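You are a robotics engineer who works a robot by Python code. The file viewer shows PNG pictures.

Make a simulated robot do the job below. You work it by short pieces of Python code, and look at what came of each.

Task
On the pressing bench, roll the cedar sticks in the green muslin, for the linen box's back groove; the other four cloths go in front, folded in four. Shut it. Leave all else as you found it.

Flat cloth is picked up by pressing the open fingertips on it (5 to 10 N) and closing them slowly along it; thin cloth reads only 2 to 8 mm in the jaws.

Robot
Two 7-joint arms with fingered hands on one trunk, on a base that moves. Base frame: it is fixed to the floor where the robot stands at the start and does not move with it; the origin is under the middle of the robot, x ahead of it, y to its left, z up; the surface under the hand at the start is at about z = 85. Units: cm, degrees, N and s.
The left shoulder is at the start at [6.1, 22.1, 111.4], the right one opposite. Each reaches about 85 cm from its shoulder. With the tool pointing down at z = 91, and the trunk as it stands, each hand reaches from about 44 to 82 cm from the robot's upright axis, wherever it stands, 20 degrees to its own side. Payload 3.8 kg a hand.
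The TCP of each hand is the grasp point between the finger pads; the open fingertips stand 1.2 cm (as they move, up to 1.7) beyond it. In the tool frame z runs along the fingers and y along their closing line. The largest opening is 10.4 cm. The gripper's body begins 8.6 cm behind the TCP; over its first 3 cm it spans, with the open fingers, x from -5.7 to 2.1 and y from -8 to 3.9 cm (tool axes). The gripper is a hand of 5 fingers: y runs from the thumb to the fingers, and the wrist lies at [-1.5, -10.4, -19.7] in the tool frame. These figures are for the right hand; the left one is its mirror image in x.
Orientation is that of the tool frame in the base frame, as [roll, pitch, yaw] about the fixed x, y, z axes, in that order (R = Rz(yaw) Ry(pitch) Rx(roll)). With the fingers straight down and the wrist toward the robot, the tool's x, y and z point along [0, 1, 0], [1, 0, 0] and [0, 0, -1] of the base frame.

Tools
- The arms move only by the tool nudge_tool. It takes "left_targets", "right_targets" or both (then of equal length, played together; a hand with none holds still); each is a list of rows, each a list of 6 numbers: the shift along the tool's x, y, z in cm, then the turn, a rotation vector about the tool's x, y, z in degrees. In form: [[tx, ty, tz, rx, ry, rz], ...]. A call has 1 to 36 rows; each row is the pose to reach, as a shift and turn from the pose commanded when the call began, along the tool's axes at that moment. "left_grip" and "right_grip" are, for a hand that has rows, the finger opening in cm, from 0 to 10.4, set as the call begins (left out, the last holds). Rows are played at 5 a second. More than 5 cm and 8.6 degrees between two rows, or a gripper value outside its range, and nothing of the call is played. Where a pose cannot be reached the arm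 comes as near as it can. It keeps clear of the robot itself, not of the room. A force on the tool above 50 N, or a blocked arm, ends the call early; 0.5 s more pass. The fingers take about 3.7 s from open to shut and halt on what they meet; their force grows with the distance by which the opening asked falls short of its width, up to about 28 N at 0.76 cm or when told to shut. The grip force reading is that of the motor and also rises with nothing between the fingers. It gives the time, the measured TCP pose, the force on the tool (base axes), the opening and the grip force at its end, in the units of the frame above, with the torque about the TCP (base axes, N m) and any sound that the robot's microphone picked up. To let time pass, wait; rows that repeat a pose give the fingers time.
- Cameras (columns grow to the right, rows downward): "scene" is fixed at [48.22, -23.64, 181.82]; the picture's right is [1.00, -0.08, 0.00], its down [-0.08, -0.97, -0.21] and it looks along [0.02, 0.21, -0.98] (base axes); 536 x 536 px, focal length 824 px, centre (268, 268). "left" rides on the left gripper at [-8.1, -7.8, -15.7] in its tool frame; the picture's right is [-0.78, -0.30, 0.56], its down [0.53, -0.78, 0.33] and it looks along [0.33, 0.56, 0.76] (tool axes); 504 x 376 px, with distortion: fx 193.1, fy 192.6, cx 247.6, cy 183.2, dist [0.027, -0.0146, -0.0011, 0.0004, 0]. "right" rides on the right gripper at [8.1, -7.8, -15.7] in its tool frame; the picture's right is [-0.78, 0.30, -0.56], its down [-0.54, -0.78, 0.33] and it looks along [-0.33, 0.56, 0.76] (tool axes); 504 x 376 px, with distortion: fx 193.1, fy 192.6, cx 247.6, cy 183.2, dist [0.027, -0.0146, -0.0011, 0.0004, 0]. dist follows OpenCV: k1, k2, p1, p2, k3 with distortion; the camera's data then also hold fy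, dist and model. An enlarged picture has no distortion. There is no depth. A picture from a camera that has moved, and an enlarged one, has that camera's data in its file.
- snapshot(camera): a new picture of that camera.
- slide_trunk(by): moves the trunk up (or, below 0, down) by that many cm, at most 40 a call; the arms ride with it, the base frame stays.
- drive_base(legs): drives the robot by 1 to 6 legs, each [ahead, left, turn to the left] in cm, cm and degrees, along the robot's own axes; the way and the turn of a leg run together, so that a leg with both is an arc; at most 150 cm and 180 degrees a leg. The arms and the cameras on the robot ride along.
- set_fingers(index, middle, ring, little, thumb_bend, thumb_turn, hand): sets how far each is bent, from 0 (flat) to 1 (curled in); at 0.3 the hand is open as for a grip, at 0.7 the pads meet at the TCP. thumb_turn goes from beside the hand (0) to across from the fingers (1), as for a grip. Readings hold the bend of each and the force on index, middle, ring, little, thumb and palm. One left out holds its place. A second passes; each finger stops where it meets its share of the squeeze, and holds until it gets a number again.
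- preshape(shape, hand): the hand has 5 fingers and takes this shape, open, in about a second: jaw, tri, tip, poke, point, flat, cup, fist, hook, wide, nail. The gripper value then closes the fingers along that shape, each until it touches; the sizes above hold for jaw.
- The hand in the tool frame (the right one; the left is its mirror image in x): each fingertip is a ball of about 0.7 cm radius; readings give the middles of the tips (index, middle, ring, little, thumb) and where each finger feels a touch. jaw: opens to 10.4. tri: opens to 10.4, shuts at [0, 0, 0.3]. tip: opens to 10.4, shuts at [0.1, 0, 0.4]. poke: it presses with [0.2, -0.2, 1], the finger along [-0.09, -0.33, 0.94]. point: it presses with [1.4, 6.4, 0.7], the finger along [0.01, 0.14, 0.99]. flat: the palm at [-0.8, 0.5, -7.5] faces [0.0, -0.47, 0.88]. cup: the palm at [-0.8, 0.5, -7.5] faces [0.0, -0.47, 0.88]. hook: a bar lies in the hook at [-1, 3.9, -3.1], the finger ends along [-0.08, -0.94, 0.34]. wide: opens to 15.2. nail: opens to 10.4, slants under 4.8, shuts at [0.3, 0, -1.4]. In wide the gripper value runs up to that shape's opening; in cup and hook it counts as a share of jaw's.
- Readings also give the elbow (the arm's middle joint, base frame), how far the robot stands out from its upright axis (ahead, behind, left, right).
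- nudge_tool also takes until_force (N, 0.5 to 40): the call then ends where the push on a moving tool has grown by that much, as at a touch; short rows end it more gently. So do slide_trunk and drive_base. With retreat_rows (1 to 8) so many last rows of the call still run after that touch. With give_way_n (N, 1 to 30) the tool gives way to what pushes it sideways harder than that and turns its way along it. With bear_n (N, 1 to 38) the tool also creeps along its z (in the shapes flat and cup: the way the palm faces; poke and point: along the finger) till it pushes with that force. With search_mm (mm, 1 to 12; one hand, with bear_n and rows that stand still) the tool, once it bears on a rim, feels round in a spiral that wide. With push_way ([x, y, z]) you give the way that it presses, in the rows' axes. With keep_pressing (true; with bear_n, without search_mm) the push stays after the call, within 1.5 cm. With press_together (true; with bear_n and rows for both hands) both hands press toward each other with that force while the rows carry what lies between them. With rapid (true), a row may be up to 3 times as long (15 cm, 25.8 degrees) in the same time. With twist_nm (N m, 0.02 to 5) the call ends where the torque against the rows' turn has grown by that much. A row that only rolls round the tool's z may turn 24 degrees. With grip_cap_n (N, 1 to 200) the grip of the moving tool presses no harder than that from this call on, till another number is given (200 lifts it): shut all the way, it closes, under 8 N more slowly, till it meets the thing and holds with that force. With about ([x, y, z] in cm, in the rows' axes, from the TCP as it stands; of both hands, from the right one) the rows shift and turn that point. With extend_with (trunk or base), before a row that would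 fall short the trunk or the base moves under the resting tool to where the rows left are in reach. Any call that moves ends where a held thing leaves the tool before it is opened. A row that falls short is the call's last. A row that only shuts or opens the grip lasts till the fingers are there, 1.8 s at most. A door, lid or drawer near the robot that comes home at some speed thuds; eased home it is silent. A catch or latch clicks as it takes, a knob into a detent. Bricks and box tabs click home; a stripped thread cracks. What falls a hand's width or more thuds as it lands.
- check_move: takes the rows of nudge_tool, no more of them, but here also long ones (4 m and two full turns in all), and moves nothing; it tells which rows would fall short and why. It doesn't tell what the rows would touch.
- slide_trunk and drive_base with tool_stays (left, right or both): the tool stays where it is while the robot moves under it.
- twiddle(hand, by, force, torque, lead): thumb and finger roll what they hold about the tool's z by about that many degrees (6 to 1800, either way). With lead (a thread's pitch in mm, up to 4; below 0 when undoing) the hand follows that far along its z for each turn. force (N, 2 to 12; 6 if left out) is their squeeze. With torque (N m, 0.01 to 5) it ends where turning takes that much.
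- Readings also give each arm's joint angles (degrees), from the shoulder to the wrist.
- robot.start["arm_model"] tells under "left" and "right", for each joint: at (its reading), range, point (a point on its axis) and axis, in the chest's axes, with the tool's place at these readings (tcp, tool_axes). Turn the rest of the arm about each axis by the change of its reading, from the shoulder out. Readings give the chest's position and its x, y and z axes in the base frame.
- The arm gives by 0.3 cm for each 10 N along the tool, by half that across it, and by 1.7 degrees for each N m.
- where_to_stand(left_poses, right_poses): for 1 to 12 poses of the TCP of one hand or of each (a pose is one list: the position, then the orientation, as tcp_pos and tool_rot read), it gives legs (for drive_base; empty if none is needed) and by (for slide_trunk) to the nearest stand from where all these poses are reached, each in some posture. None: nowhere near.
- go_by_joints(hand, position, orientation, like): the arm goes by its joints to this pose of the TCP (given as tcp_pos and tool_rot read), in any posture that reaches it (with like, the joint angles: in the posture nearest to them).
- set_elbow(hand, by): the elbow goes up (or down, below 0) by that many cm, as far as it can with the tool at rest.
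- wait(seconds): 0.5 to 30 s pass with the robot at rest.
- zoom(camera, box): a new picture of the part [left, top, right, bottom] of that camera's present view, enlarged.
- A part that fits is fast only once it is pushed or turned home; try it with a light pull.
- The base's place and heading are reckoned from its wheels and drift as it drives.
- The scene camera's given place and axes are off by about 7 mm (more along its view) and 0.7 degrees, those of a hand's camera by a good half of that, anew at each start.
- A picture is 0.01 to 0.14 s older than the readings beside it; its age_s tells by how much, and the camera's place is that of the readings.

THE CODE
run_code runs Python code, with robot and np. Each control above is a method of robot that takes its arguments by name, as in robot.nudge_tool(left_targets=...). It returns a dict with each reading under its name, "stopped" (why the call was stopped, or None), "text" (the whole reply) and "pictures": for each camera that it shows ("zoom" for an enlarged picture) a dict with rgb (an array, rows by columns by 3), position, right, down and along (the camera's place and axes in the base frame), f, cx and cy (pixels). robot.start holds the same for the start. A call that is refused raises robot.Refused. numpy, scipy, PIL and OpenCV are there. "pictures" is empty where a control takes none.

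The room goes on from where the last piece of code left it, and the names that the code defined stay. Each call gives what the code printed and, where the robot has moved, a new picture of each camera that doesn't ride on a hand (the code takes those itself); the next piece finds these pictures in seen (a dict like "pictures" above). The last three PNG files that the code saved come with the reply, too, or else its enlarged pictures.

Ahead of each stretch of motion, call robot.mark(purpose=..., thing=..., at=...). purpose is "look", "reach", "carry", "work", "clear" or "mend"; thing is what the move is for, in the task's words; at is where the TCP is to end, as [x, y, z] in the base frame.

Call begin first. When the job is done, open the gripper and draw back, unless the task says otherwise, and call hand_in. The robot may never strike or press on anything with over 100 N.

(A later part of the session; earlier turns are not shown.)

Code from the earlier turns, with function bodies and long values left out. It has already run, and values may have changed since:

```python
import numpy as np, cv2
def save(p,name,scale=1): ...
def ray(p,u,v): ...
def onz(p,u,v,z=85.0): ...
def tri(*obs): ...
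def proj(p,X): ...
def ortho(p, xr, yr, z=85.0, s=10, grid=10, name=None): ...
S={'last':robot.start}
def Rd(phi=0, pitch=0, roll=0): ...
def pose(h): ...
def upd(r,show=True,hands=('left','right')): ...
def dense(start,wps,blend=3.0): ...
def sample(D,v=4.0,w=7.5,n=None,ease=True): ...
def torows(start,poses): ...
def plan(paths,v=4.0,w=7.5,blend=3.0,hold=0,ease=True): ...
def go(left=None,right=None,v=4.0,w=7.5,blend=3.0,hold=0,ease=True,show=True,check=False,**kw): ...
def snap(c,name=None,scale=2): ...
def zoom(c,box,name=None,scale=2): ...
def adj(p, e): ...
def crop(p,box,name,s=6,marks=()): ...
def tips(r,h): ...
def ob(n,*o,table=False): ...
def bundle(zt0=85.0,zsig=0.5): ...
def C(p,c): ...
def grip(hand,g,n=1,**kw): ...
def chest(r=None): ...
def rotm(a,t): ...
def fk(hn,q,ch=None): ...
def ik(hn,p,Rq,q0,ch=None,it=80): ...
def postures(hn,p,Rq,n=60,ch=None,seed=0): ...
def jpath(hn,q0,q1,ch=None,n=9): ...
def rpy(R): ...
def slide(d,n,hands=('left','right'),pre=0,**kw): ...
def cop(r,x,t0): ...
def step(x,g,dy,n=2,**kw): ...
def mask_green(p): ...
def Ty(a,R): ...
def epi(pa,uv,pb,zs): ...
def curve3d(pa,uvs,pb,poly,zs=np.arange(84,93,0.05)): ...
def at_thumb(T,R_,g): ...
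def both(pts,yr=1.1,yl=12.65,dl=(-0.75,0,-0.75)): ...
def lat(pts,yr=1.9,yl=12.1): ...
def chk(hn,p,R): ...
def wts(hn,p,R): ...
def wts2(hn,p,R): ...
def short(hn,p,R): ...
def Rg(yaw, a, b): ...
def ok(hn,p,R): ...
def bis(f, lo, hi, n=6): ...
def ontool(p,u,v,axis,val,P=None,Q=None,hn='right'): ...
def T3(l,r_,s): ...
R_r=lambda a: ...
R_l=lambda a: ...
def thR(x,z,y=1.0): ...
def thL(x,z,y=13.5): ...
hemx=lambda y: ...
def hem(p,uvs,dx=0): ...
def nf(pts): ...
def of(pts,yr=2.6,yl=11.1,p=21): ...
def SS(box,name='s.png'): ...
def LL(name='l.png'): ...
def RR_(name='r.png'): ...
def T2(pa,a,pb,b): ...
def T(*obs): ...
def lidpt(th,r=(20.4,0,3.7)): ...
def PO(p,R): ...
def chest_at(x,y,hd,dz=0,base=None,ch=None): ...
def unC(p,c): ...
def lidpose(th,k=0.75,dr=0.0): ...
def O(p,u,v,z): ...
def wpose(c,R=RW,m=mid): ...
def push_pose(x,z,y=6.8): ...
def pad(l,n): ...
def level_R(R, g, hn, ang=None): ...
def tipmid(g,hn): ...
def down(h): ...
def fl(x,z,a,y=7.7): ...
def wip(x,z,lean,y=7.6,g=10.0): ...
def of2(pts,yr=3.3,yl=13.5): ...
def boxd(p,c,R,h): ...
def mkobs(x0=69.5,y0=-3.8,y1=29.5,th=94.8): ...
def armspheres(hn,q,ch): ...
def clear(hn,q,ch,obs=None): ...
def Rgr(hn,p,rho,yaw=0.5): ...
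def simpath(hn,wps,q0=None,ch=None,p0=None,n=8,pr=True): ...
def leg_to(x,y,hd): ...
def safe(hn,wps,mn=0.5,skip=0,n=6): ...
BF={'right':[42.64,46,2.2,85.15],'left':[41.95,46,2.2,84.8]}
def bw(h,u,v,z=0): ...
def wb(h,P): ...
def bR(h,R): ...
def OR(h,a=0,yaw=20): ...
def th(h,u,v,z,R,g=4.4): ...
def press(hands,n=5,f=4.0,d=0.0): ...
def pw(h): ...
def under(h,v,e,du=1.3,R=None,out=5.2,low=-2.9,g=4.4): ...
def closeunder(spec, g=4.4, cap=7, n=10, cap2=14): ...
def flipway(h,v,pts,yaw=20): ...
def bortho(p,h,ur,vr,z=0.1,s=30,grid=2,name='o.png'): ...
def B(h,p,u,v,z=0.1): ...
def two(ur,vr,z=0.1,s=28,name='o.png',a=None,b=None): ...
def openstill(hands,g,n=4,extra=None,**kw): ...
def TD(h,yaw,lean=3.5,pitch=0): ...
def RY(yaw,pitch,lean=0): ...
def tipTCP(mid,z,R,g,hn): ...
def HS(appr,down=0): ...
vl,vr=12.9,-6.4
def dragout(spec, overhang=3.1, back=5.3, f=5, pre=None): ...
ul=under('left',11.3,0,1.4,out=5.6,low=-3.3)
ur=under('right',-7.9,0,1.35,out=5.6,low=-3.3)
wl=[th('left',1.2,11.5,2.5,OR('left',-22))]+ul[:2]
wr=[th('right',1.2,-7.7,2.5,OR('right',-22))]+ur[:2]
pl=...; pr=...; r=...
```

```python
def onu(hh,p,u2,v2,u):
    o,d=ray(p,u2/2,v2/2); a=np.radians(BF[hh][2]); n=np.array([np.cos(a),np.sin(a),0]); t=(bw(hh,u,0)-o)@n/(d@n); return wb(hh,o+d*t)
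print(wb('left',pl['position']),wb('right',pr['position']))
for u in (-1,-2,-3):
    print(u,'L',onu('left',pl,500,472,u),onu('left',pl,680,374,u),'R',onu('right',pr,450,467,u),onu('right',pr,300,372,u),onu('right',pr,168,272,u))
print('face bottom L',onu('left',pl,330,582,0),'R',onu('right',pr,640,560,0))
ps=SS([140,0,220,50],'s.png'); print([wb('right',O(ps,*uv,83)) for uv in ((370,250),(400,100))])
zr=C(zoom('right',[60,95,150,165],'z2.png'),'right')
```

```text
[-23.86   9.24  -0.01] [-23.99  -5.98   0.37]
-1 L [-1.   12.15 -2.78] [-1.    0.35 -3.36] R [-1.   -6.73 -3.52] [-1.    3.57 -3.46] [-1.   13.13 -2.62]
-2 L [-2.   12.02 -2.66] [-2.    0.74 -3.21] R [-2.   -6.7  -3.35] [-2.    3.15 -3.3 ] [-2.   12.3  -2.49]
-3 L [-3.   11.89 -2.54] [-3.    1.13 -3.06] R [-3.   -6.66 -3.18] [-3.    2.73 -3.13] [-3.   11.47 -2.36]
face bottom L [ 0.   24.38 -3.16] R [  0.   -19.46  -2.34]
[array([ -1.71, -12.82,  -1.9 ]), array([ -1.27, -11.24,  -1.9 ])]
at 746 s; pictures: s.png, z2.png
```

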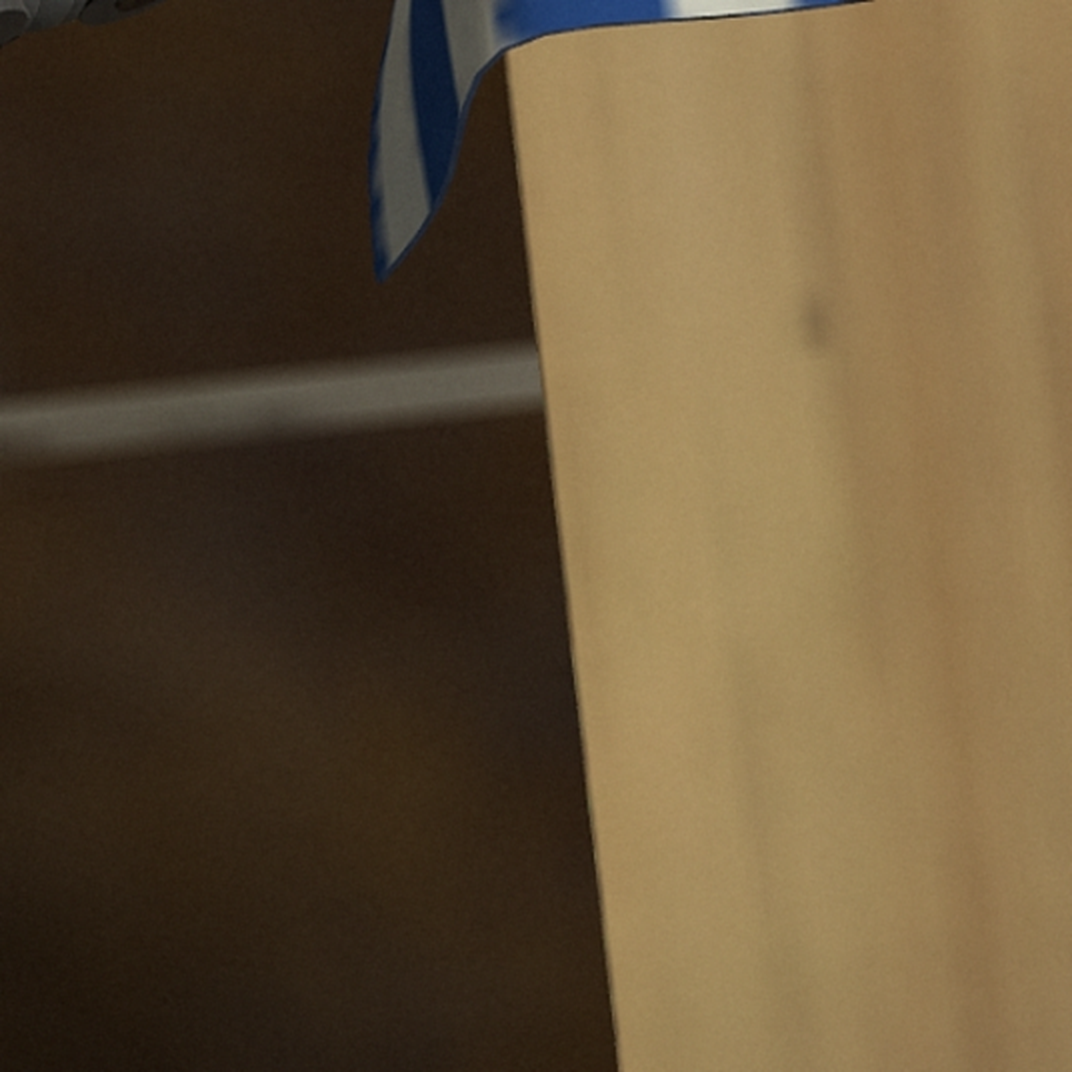

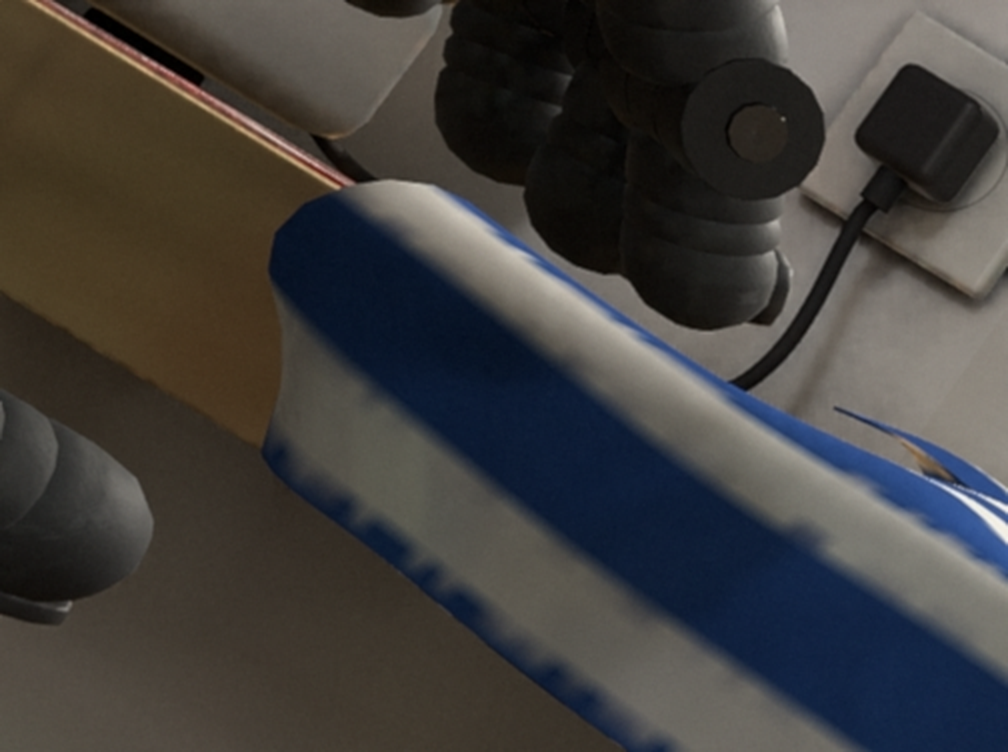

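```python
g=6.0
wl=[th('left',-5.0,11.4,-3.8,OR('left'),g),th('left',-0.95,11.4,-3.9,OR('left'),g),th('left',-1.0,11.4,-1.8,OR('left'),g),th('left',-1.7,11.5,0.1,OR('left'),g)]
wr=[th('right',-5.0,-7.9,-4.4,OR('right'),g),th('right',-0.95,-7.9,-4.5,OR('right'),g),th('right',-1.0,-7.9,-2.2,OR('right'),g),th('right',-2.2,-8.0,0.1,OR('right'),g)]
r=go(left=wl,right=wr,check=True)
if 'short' not in r['text']:
    r=go(left=wl,right=wr,v=1.3,blend=0.7,left_grip=g,right_grip=g)
    for hh in ('left','right'): print(hh,wb(hh,tips(S['last'],hh))[[0,4]])
    pl=LL(); pr=RR_()
```

```text
4 rows: every row is in reach
left fingertips at the last pose, as now bent (base frame): [[42.4, 55.9, 90.7], [43.0, 57.5, 90.7], [43.2, 59.1, 91.0], [42.7, 60.9, 91.7], [39.8, 57.3, 85.6]]
right fingertips at the last pose, as now bent (base frame): [[43.1, 39.7, 90.8], [43.7, 38.1, 90.8], [44.1, 36.5, 90.9], [43.8, 34.7, 91.7], [40.5, 38.0, 85.6]]
t 748.1 stopped: None
  left [41.   56.99 88.28] [119.1  -0.1  72.3] F [ 0.2 -0.3 -0.5] gap 5.91 gf 0.1 ff [0.0, 0.1, 0.1, 0.0, 0.0, 0.1]
  right [41.67 38.47 88.45] [119.2   0.  112.1] F [0.1 0.4 0. ] gap 5.88 gf 0.0 ff [0.0, 0.1, 0.1, 0.0, 0.0, 0.0]
  >> left joints allow a turn about the tool's z of: [80.0, -60.0]
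  >> right joints allow a turn about the tool's z of: [50.0, -280.0]
left [[ 1.6   9.71  6.4 ]
 [-1.65 11.52  0.01]]
right [[ 1.08 -6.17  6.63]
 [-2.26 -8.04  0.07]]
at 749 s; pictures: scene, l.png, r.png
```

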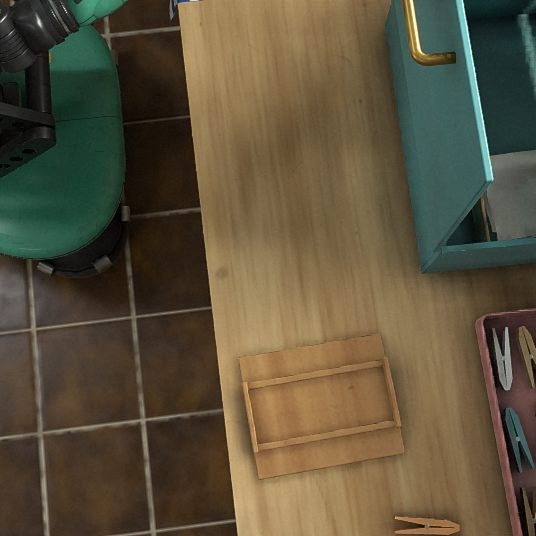

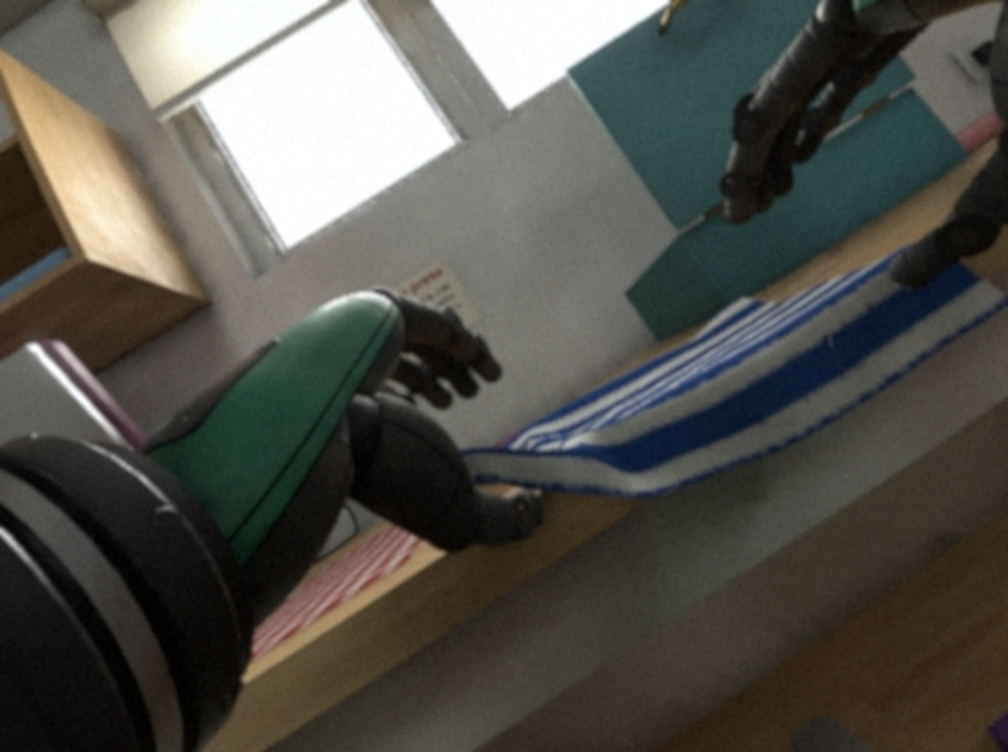

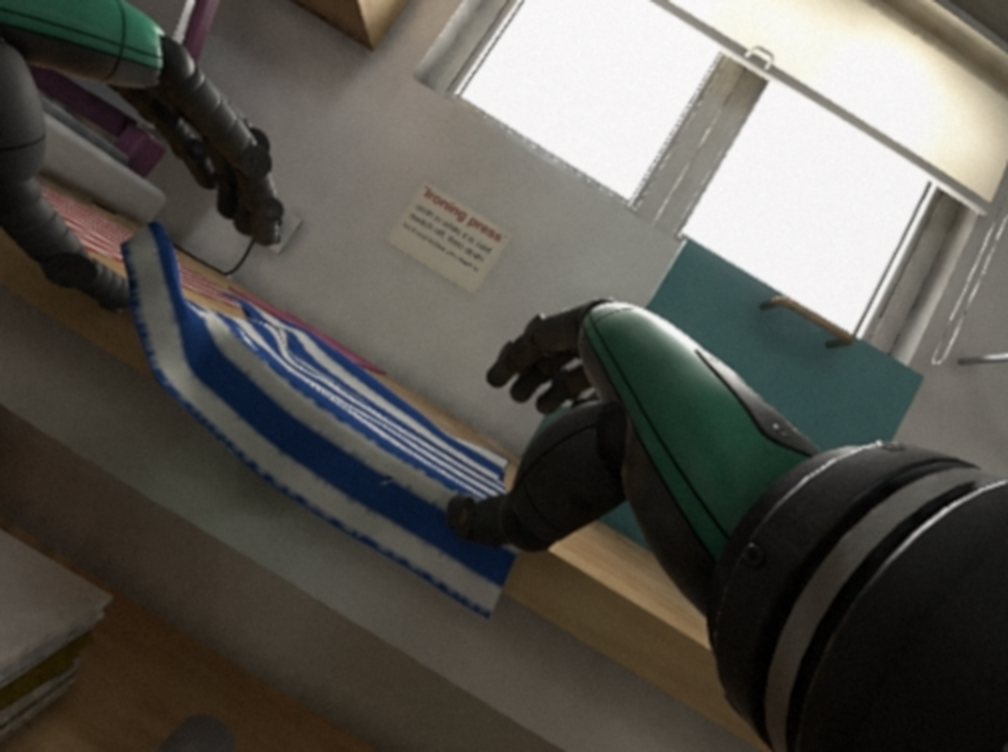

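```python
from PIL import Image
a=robot.snapshot(camera='left'); b=robot.snapshot(camera='right'); c=robot.snapshot(camera='scene')
Image.fromarray(a['pictures']['left']['rgb']).resize((1008,752)).save('l.png')
Image.fromarray(b['pictures']['right']['rgb']).resize((1008,752)).save('r.png')
Image.fromarray(c['pictures']['scene']['rgb']).resize((1072,1072)).save('s.png')
print(a['text'][:3000])
```

```text
taken
at 749 s; pictures: l.png, r.png, s.png
```

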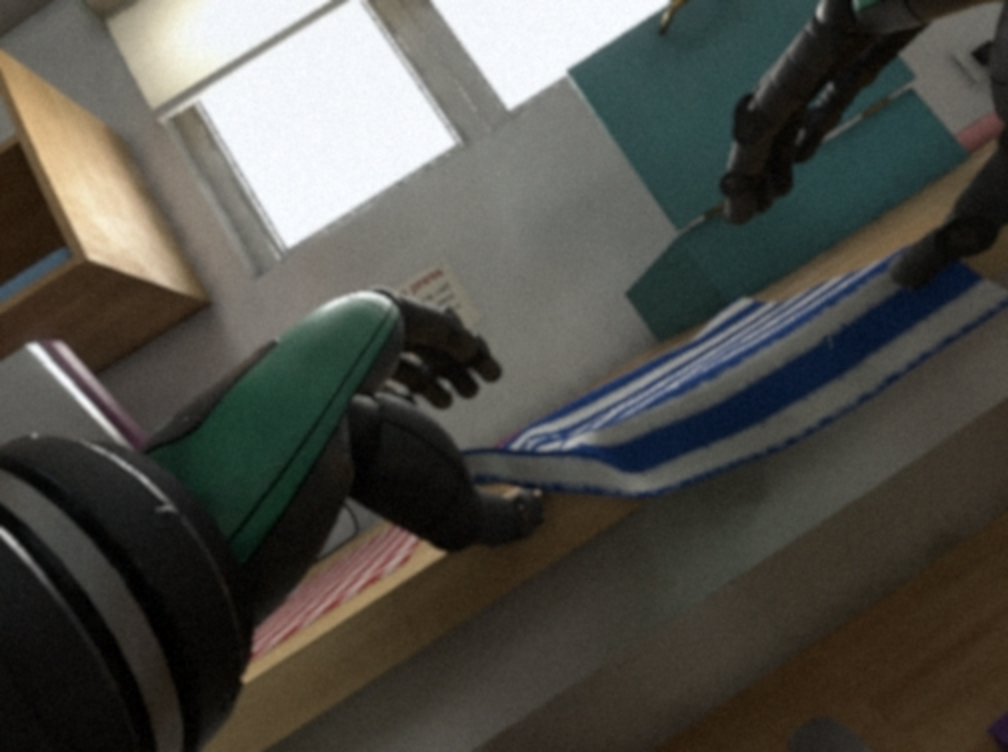

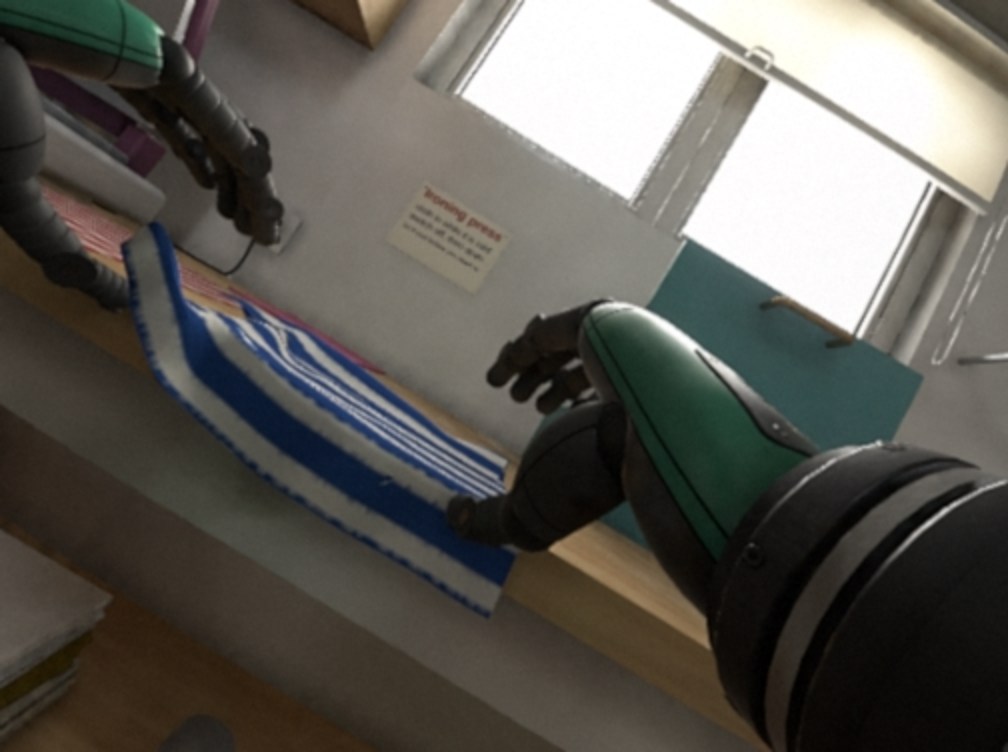

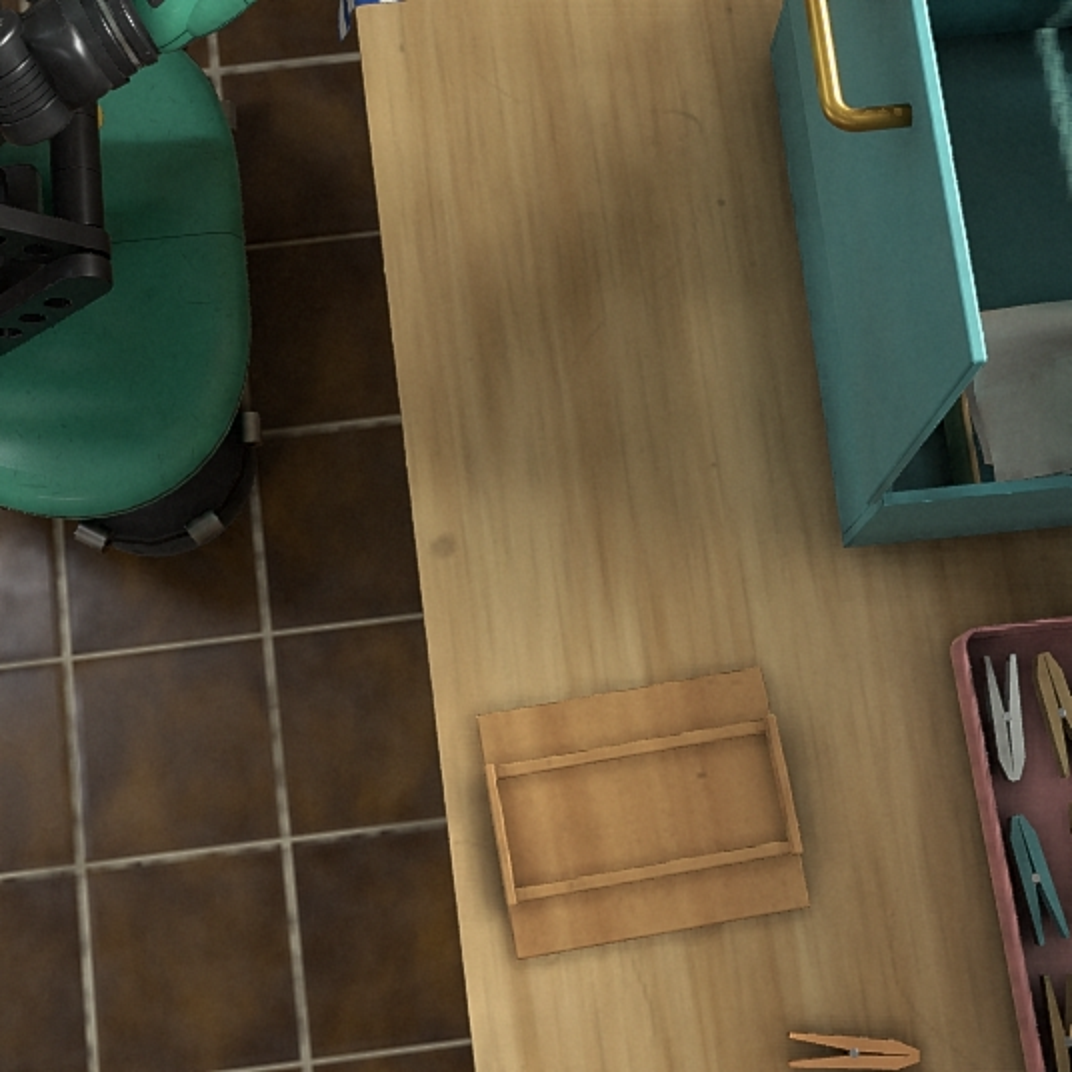

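```python
pl=LL(); pr=RR_()
for hh in ['left','right']:
    print(hh,wb(hh,tips(S['last'],hh)), wb(hh,pose(hh)[0]))
print(S['last'].keys())
```

```text
left [[ 1.6   9.71  6.4 ]
 [ 2.23 11.27  6.5 ]
 [ 2.47 12.94  6.79]
 [ 2.06 14.8   7.51]
 [-1.65 11.52  0.01]] [-0.18 11.    3.48]
right [[  1.08  -6.17   6.63]
 [  1.68  -7.84   6.53]
 [  1.99  -9.51   6.65]
 [  1.58 -11.24   7.57]
 [ -2.26  -8.04   0.07]] [-0.71 -7.51  3.55]
dict_keys(['stopped', 'text', 't', 'left_tcp_pos', 'left_tool_rot', 'left_contact_force', 'left_wrist_torque', 'left_finger_gap', 'left_gripper_force', 'left_shape', 'left_bend', 'left_finger forces', 'left_fingertips', 'left_joint angles', 'left_elbow', 'right_tcp_pos', 'right_tool_rot', 'right_contact_force', 'right_wrist_torque', 'right_finger_gap', 'right_gripper_force', 'right_shape', 'right_bend', 'right_finger forces', 'right_fingertips', 'right_joint angles', 'right_elbow', 'trunk travel left (down, up)', 'robot x, y, heading', 'stands out', 'chest position', 'chest axes', 'pictures', 'arm_model', "left joints allow a turn about the tool's z of", "right joints allow a turn about the tool's z of", 'left_mean force', 'right_mean force', 'right_touch', 'right hand out of reach, approached as far as the arm can', 'stopped in row 4 (right hand)', 'stopped in row 6 (right hand)', 'left_touch', 'heard', 'stopped in row 2 (left hand)', 'stopped in row 3 (right hand)', 'left_still pressing with', 'stopped in row 3 (left hand)', 'stopped in row 4 (left hand)', 'stopped in row 5 (right hand)', 'stopped in row 2 (right hand)', 'stopped in row 6 (left hand)', 'the left forearm leant on something, up to 6 N'])
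at 749 s; pictures: l.png, r.png
```

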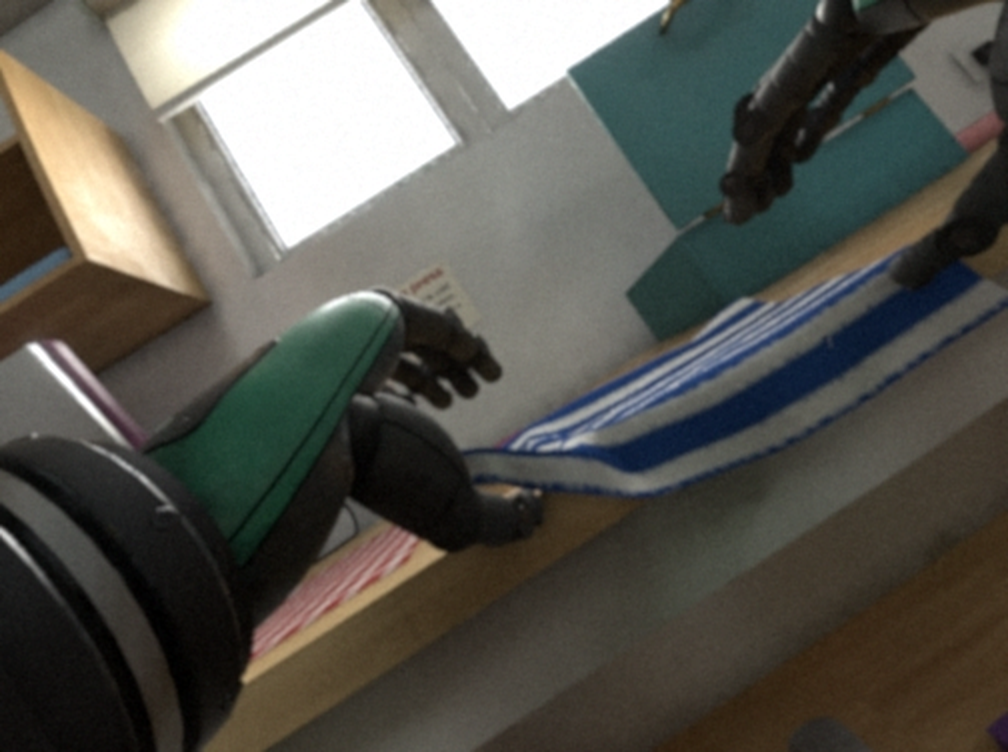

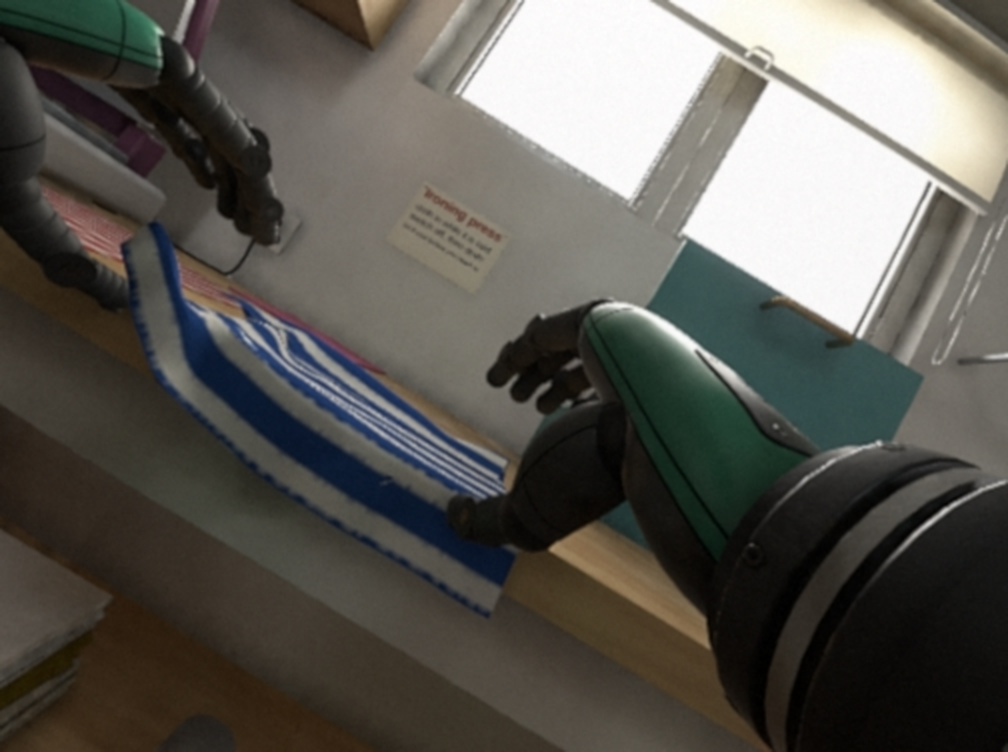

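```python
X,e=T((pl,830,340),(pr,386,482)); print(wb('right',X),e)
X,e=T((pl,642,497),(pr,158,382)); print(wb('right',X),e)
for u in [-0.5,-1,-1.5,-2]:
    print(u,'corner',onu('right',pr,488,616,u),'hem',onu('right',pr,420,576,u),onu('right',pr,330,520,u),'| L',onu('right',pl,1000,312,u),onu('right',pl,930,355,u),onu('right',pl,850,402,u))
zl=C(zoom('left',[330,100,504,260],'l.png'),'left')
zr=C(zoom('right',[50,90,290,330],'r.png'),'right')
```

```text
[-1.28 -4.41 -0.68] [0.01, 0.01]
[-1.5   6.84 -2.21] [0.02, 0.02]
-0.5 corner [ -0.5  -11.94  -3.6 ] hem [-0.5  -8.16 -3.72] [-0.5  -3.07 -3.75] | L [ -0.5  -12.45  -3.97] [-0.5  -8.4  -3.89] [-0.5  -4.   -3.79]
-1 corner [ -1.   -11.79  -3.39] hem [-1.   -8.11 -3.51] [-1.   -3.14 -3.54] | L [ -1.   -11.88  -3.76] [-1.   -7.94 -3.68] [-1.   -3.65 -3.59]
-1.5 corner [ -1.5  -11.64  -3.18] hem [-1.5  -8.05 -3.3 ] [-1.5  -3.22 -3.32] | L [ -1.5  -11.32  -3.55] [-1.5  -7.49 -3.47] [-1.5  -3.31 -3.38]
-2 corner [ -2.   -11.49  -2.97] hem [-2.   -8.   -3.08] [-2.   -3.29 -3.11] | L [ -2.   -10.76  -3.34] [-2.   -7.03 -3.26] [-2.   -2.96 -3.17]
at 749 s; pictures: l.png, r.png
```

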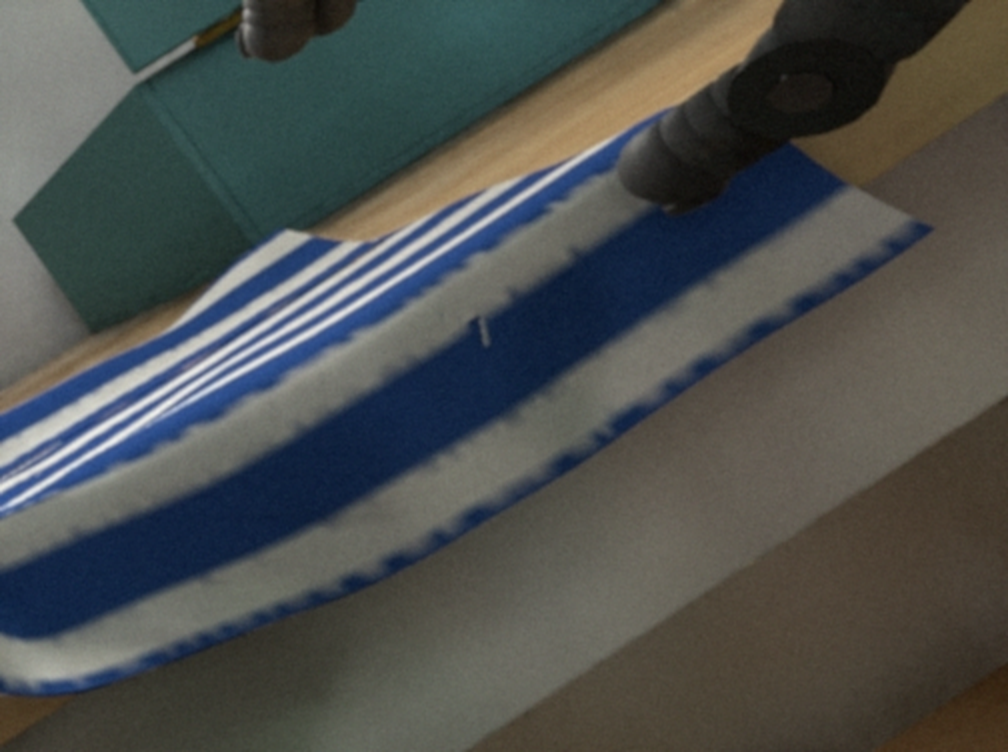

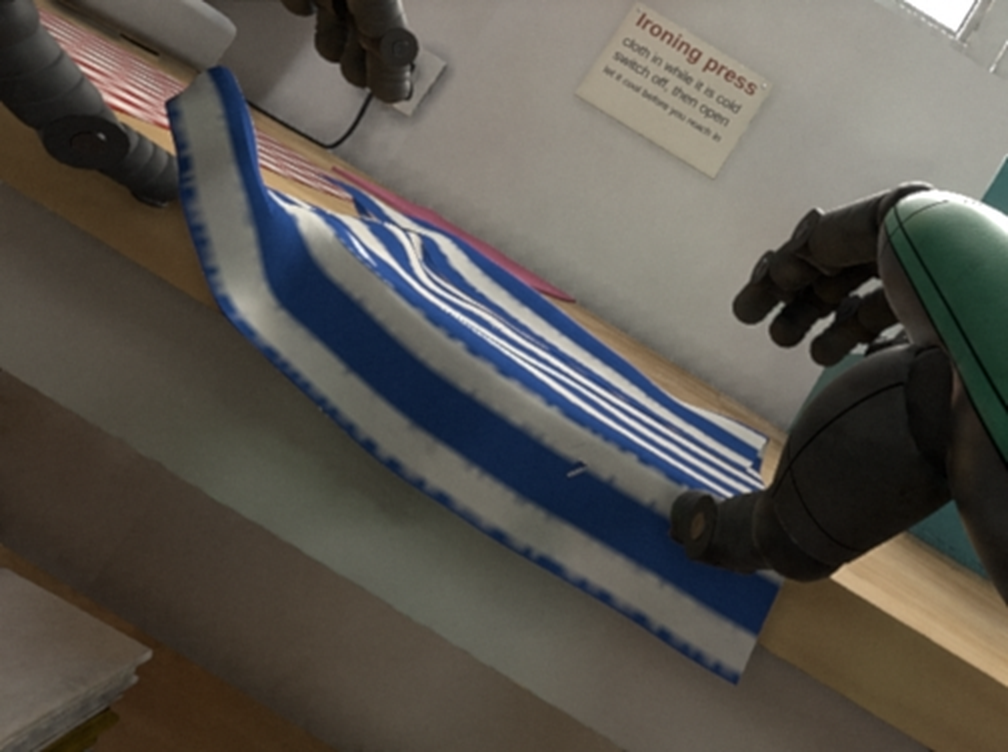

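```python
X,e=T((zl,800,88),(zr,697,523)); print('joint',wb('right',X),e, 'tool',pose('right')[1].inv().apply(X-pose('right')[0]).round(2))
print(S['last']['right_fingertips'])
X,e=T((zl,931,228),(zr,737,684)); print('corner',wb('right',X),e)
for a in [0,10,15,20,25]:
    R=OR('right',a)
    for g in [6,8]:
        w=[th('right',0.4,-8.6,-5.2,R,g)]
        P=w[0][0]
        print(a,g,'index',wb('right',P+R.apply([0.6,g/2+0.72,0.4])),'mid',wb('right',P+R.apply([-1.1,g/2+0.72,0.4])),'wrist',wb('right',P+R.apply([-1.5,-10.4,-19.7])))
print(S['last']['right_joint angles'],S['last']['right_elbow'],S['last']['stands out'])
```

```text
joint [-5.21 -7.82  0.95] [0.01, 0.01] tool [ 1.24 -4.39 -2.52]
[[0.65, 3.73, 0.37], [-1.12, 3.64, 0.41], [-2.8, 3.61, 0.11], [-4.29, 3.94, -1.19], [0.03, -3.84, 0.27]]
corner [ -2.24 -11.5   -3.01] [0.09, 0.09]
0 6 index [ 3.69 -6.76  1.31] mid [ 4.28 -8.36  1.31] wrist [-18.54 -17.09  -1.29]
0 8 index [ 4.6  -6.43  3.06] mid [ 5.19 -8.03  3.06] wrist [-18.08 -16.92  -0.42]
10 6 index [ 2.51 -6.76  1.78] mid [ 3.09 -8.36  1.89] wrist [-18.93 -17.09  -4.64]
10 8 index [ 3.11 -6.43  3.67] mid [ 3.68 -8.03  3.77] wrist [-18.63 -16.92  -3.7 ]
15 6 index [ 1.9  -6.76  1.94] mid [ 2.46 -8.36  2.09] wrist [-18.91 -17.09  -6.33]
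15 8 index [ 2.32 -6.43  3.87] mid [ 2.89 -8.03  4.02] wrist [-18.69 -16.92  -5.37]
20 6 index [ 1.27 -6.76  2.05] mid [ 1.81 -8.36  2.24] wrist [-18.73 -17.09  -8.01]
20 8 index [ 1.53 -6.43  4.  ] mid [ 2.07 -8.03  4.2 ] wrist [-18.61 -16.92  -7.03]
25 6 index [ 0.63 -6.76  2.09] mid [ 1.16 -8.36  2.34] wrist [-18.42 -17.09  -9.66]
25 8 index [ 0.72 -6.43  4.06] mid [ 1.25 -8.03  4.31] wrist [-18.37 -16.92  -8.68]
[-23.3, 34.9, -29.1, 125.6, -112.4, -26.3, 124.1] [-2.1, 6.9, 96.01] [43.0, 38.0, 47.0, 45.0]
at 749 s; pictures: none, as the robot has not moved
```

```python
zl2=C(zoom('left',[210,195,330,285],'l.png'),'left')
zr2=C(zoom('right',[20,95,140,185],'r.png'),'right')
tp=tips(S['last'],'left')[4]
print(np.array(proj(zl2,tp))*2,np.array(proj(zr2,tp))*2)
```

```text
[459.08 516.02] [206.3 401.3]
at 749 s; pictures: l.png, r.png
```

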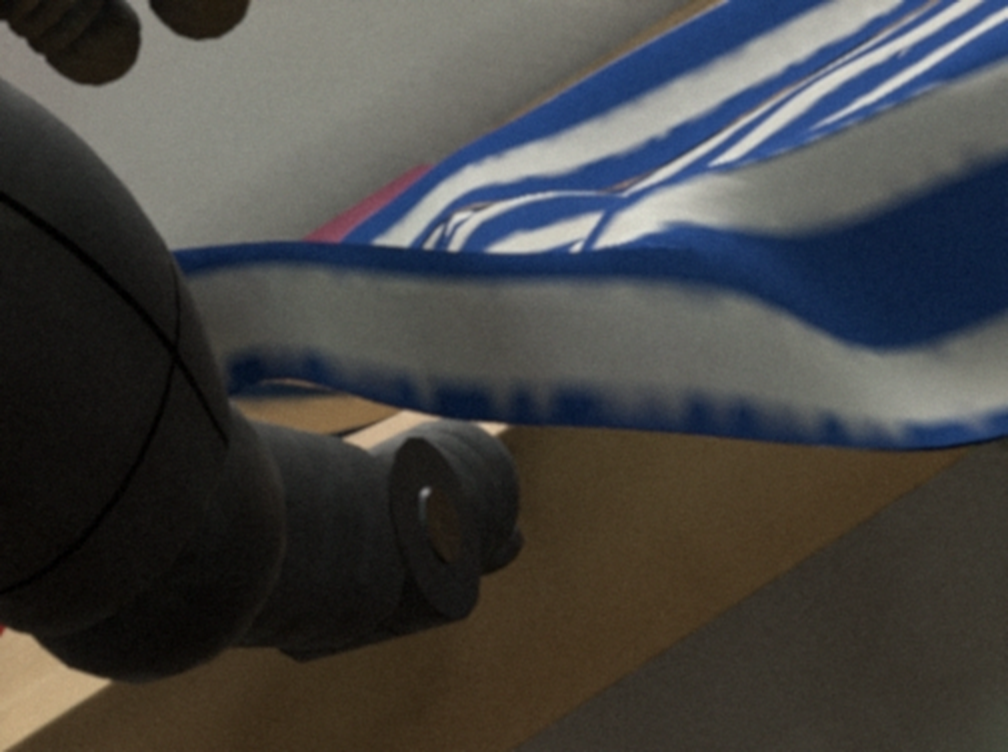

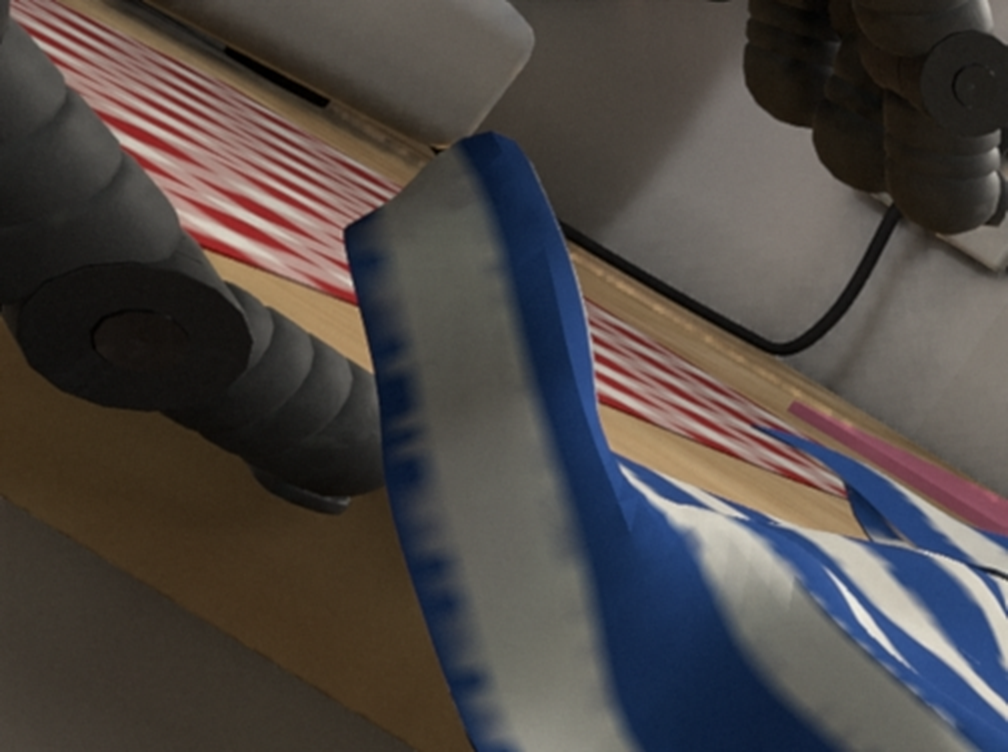

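```python
v=-8.6; g=6
W=[th('right',-4.2,v,-1.0,OR('right',4),g),th('right',-4.4,v,-4.9,OR('right',16),g),th('right',-0.5,v,-4.9,OR('right',18),g)]
W2=[th('right',-0.6,v,-4.2,OR('right',18),g),th('right',-1.25,v,-3.2,OR('right',18),g),th('right',-1.4,v,-1.6,OR('right',14),g),th('right',-1.7,v,-0.2,OR('right',6),g)]
r=go(right=W+W2,check=True)
if 'short' not in r['text']:
    robot.mark(purpose='mend',thing='striped cloth, right corner',at=list(map(float,W2[-1][0])))
    r=go(right=W,v=1.8,w=6,blend=1.2,until_force=5)
    print(wb('right',tips(r,'right')))
    pl=LL(); pr=RR_()
```

```text
7 rows: every row is in reach
right fingertips at the last pose, as now bent (base frame): [[43.2, 39.3, 91.5], [43.9, 37.7, 91.6], [44.3, 36.1, 91.8], [43.8, 34.3, 92.5], [40.8, 37.4, 84.7]]
t 751.6 stopped: None
  right [39.73 37.85 83.82] [103.7   5.5 111.8] F [0.1 0.5 0.2] gap 5.88 gf 0.1 ff [0.0, 0.0, 0.0, 0.0, 0.0, 0.0]
  >> right hand out of reach, approached as far as the arm can: row 5 (row 5: the arm would meet the robot's body; short by 0.4 cm and 1.0 degrees)
  >> right joints allow a turn about the tool's z of: [0.0, -140.0]
[[ -1.83  -6.71   2.38]
 [ -1.22  -8.37   2.45]
 [ -0.94 -10.04   2.65]
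 [ -1.58 -11.78   3.42]
 [ -3.17  -8.58  -4.86]]
at 752 s; pictures: scene, l.png, r.png
```

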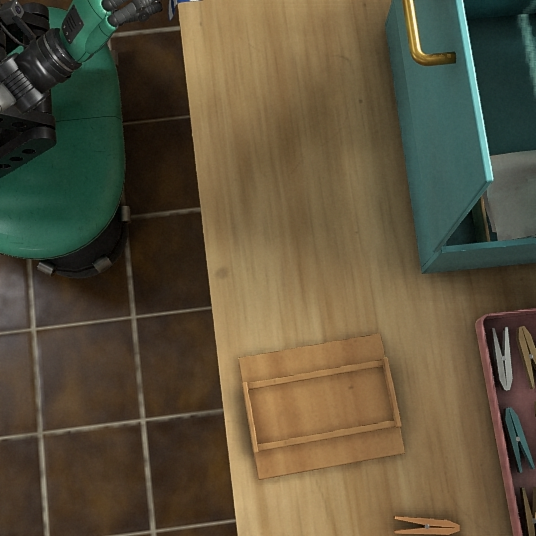

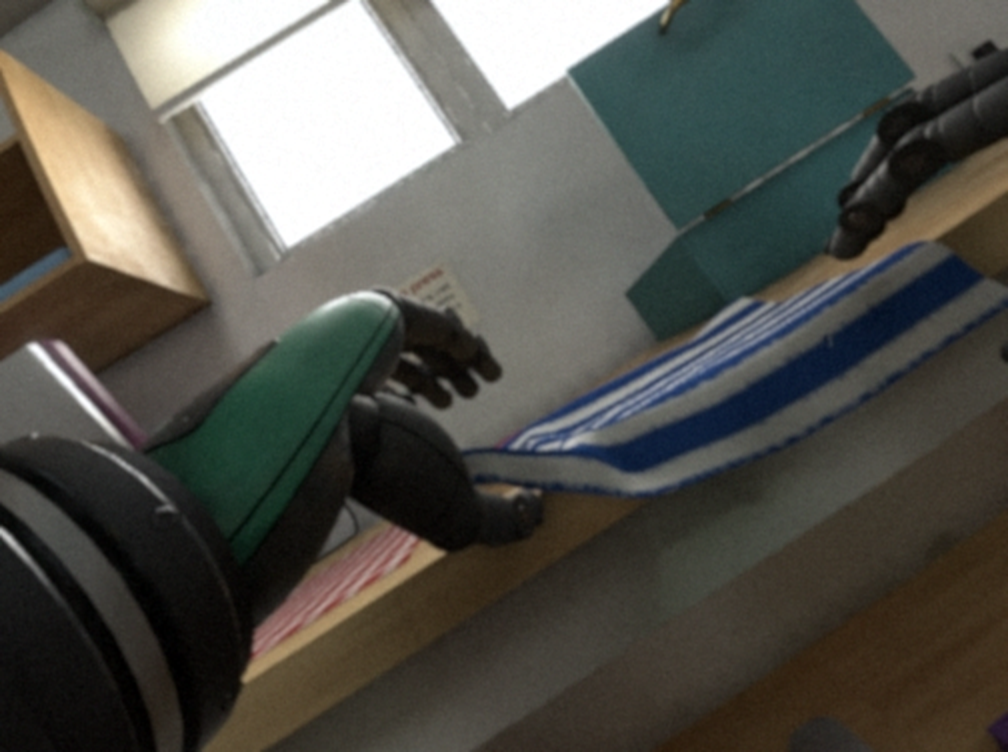

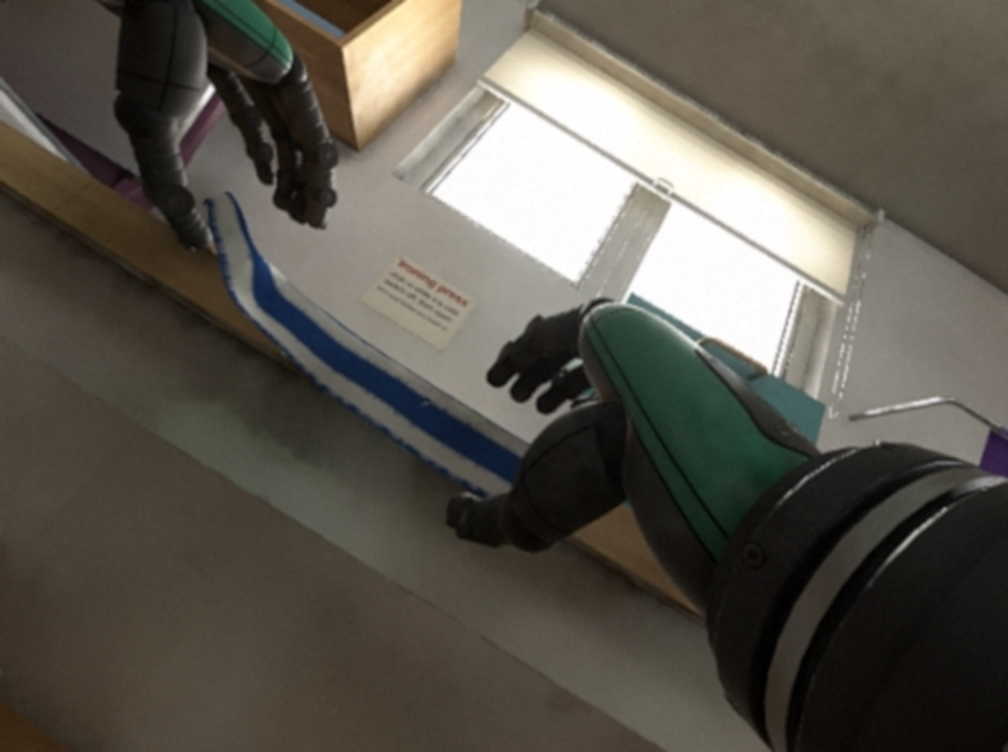

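```python
X,e=T((zr,577,470),(pr,427,403)); print('mark',wb('right',X),e)
X,e=T((zr,168,100),(pr,206,202)); print('left corner',wb('right',X),e)
# hem line at v=-8: intersect
for u in [-0.5,-1,-1.5,-2,-2.5]:
    print(u,onu('right',pr,470,488,u),onu('right',zr,640,633,u))
W3=[th('right',-0.4,v,-4.85,OR('right',15),g)]
W2=[th('right',-0.55,v,-4.2,OR('right',15),g),th('right',-1.25,v,-3.2,OR('right',15),g),th('right',-1.4,v,-1.6,OR('right',13),g),th('right',-1.7,v,-0.2,OR('right',6),g)]
r=go(right=W3+W2,v=1.5,blend=0.6,check=True)
print(S['last']['right_joint angles'],S['last']['right_elbow'])
```

```text
mark [-0.68 -4.33 -0.77] [0.03, 0.03]
left corner [-1.1  12.45  2.18] [0.02, 0.02]
-0.5 [-0.5  -8.69 -3.34] [-0.5  -8.67 -3.91]
-1 [-1.   -8.64 -3.39] [-1.   -8.6  -3.69]
-1.5 [-1.5  -8.59 -3.44] [-1.5  -8.53 -3.47]
-2 [-2.   -8.54 -3.49] [-2.   -8.46 -3.25]
-2.5 [-2.5  -8.49 -3.54] [-2.5  -8.39 -3.03]
7 rows: every row is in reach
right fingertips at the last pose, as now bent (base frame): [[43.2, 39.3, 91.6], [43.9, 37.7, 91.6], [44.2, 36.0, 91.8], [43.8, 34.2, 92.6], [40.7, 37.3, 84.8]]
[-12.5, 38.2, -44.2, 104.4, -136.0, -55.2, 143.7] [2.09, 6.1, 95.21]
at 752 s; pictures: scene
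```

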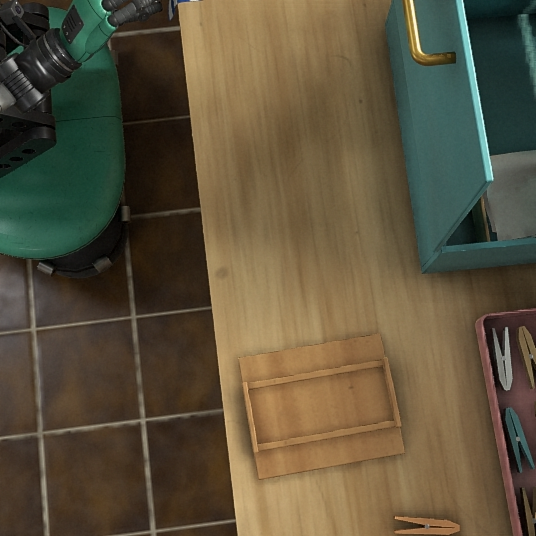

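```python
W3=[th('right',-0.3,v,-4.85,OR('right',15),g)]
W2=[th('right',-0.45,v,-4.15,OR('right',15),g),th('right',-1.15,v,-3.3,OR('right',15),g),th('right',-1.5,v,-1.8,OR('right',13),g),th('right',-2.2,v,-0.3,OR('right',6),g)]
r=go(right=W3+W2,v=0.9,w=4,blend=0.4,until_force=5)
print(wb('right',tips(r,'right')))
pl=LL(); pr=RR_()
```

```text
t 755.1 stopped: None
  right [41.27 37.9  88.23] [113.5   1.8 112.1] F [-0.2  0.5  0.4] gap 5.88 gf 0.1 ff [0.0, 0.1, 0.0, 0.1, 0.0, 0.1]
  >> right joints allow a turn about the tool's z of: [60.0, -270.0]
[[  0.33  -6.73   6.58]
 [  0.94  -8.4    6.54]
 [  1.24 -10.07   6.68]
 [  0.74 -11.81   7.55]
 [ -2.31  -8.58  -0.3 ]]
at 755 s; pictures: scene, l.png, r.png
```

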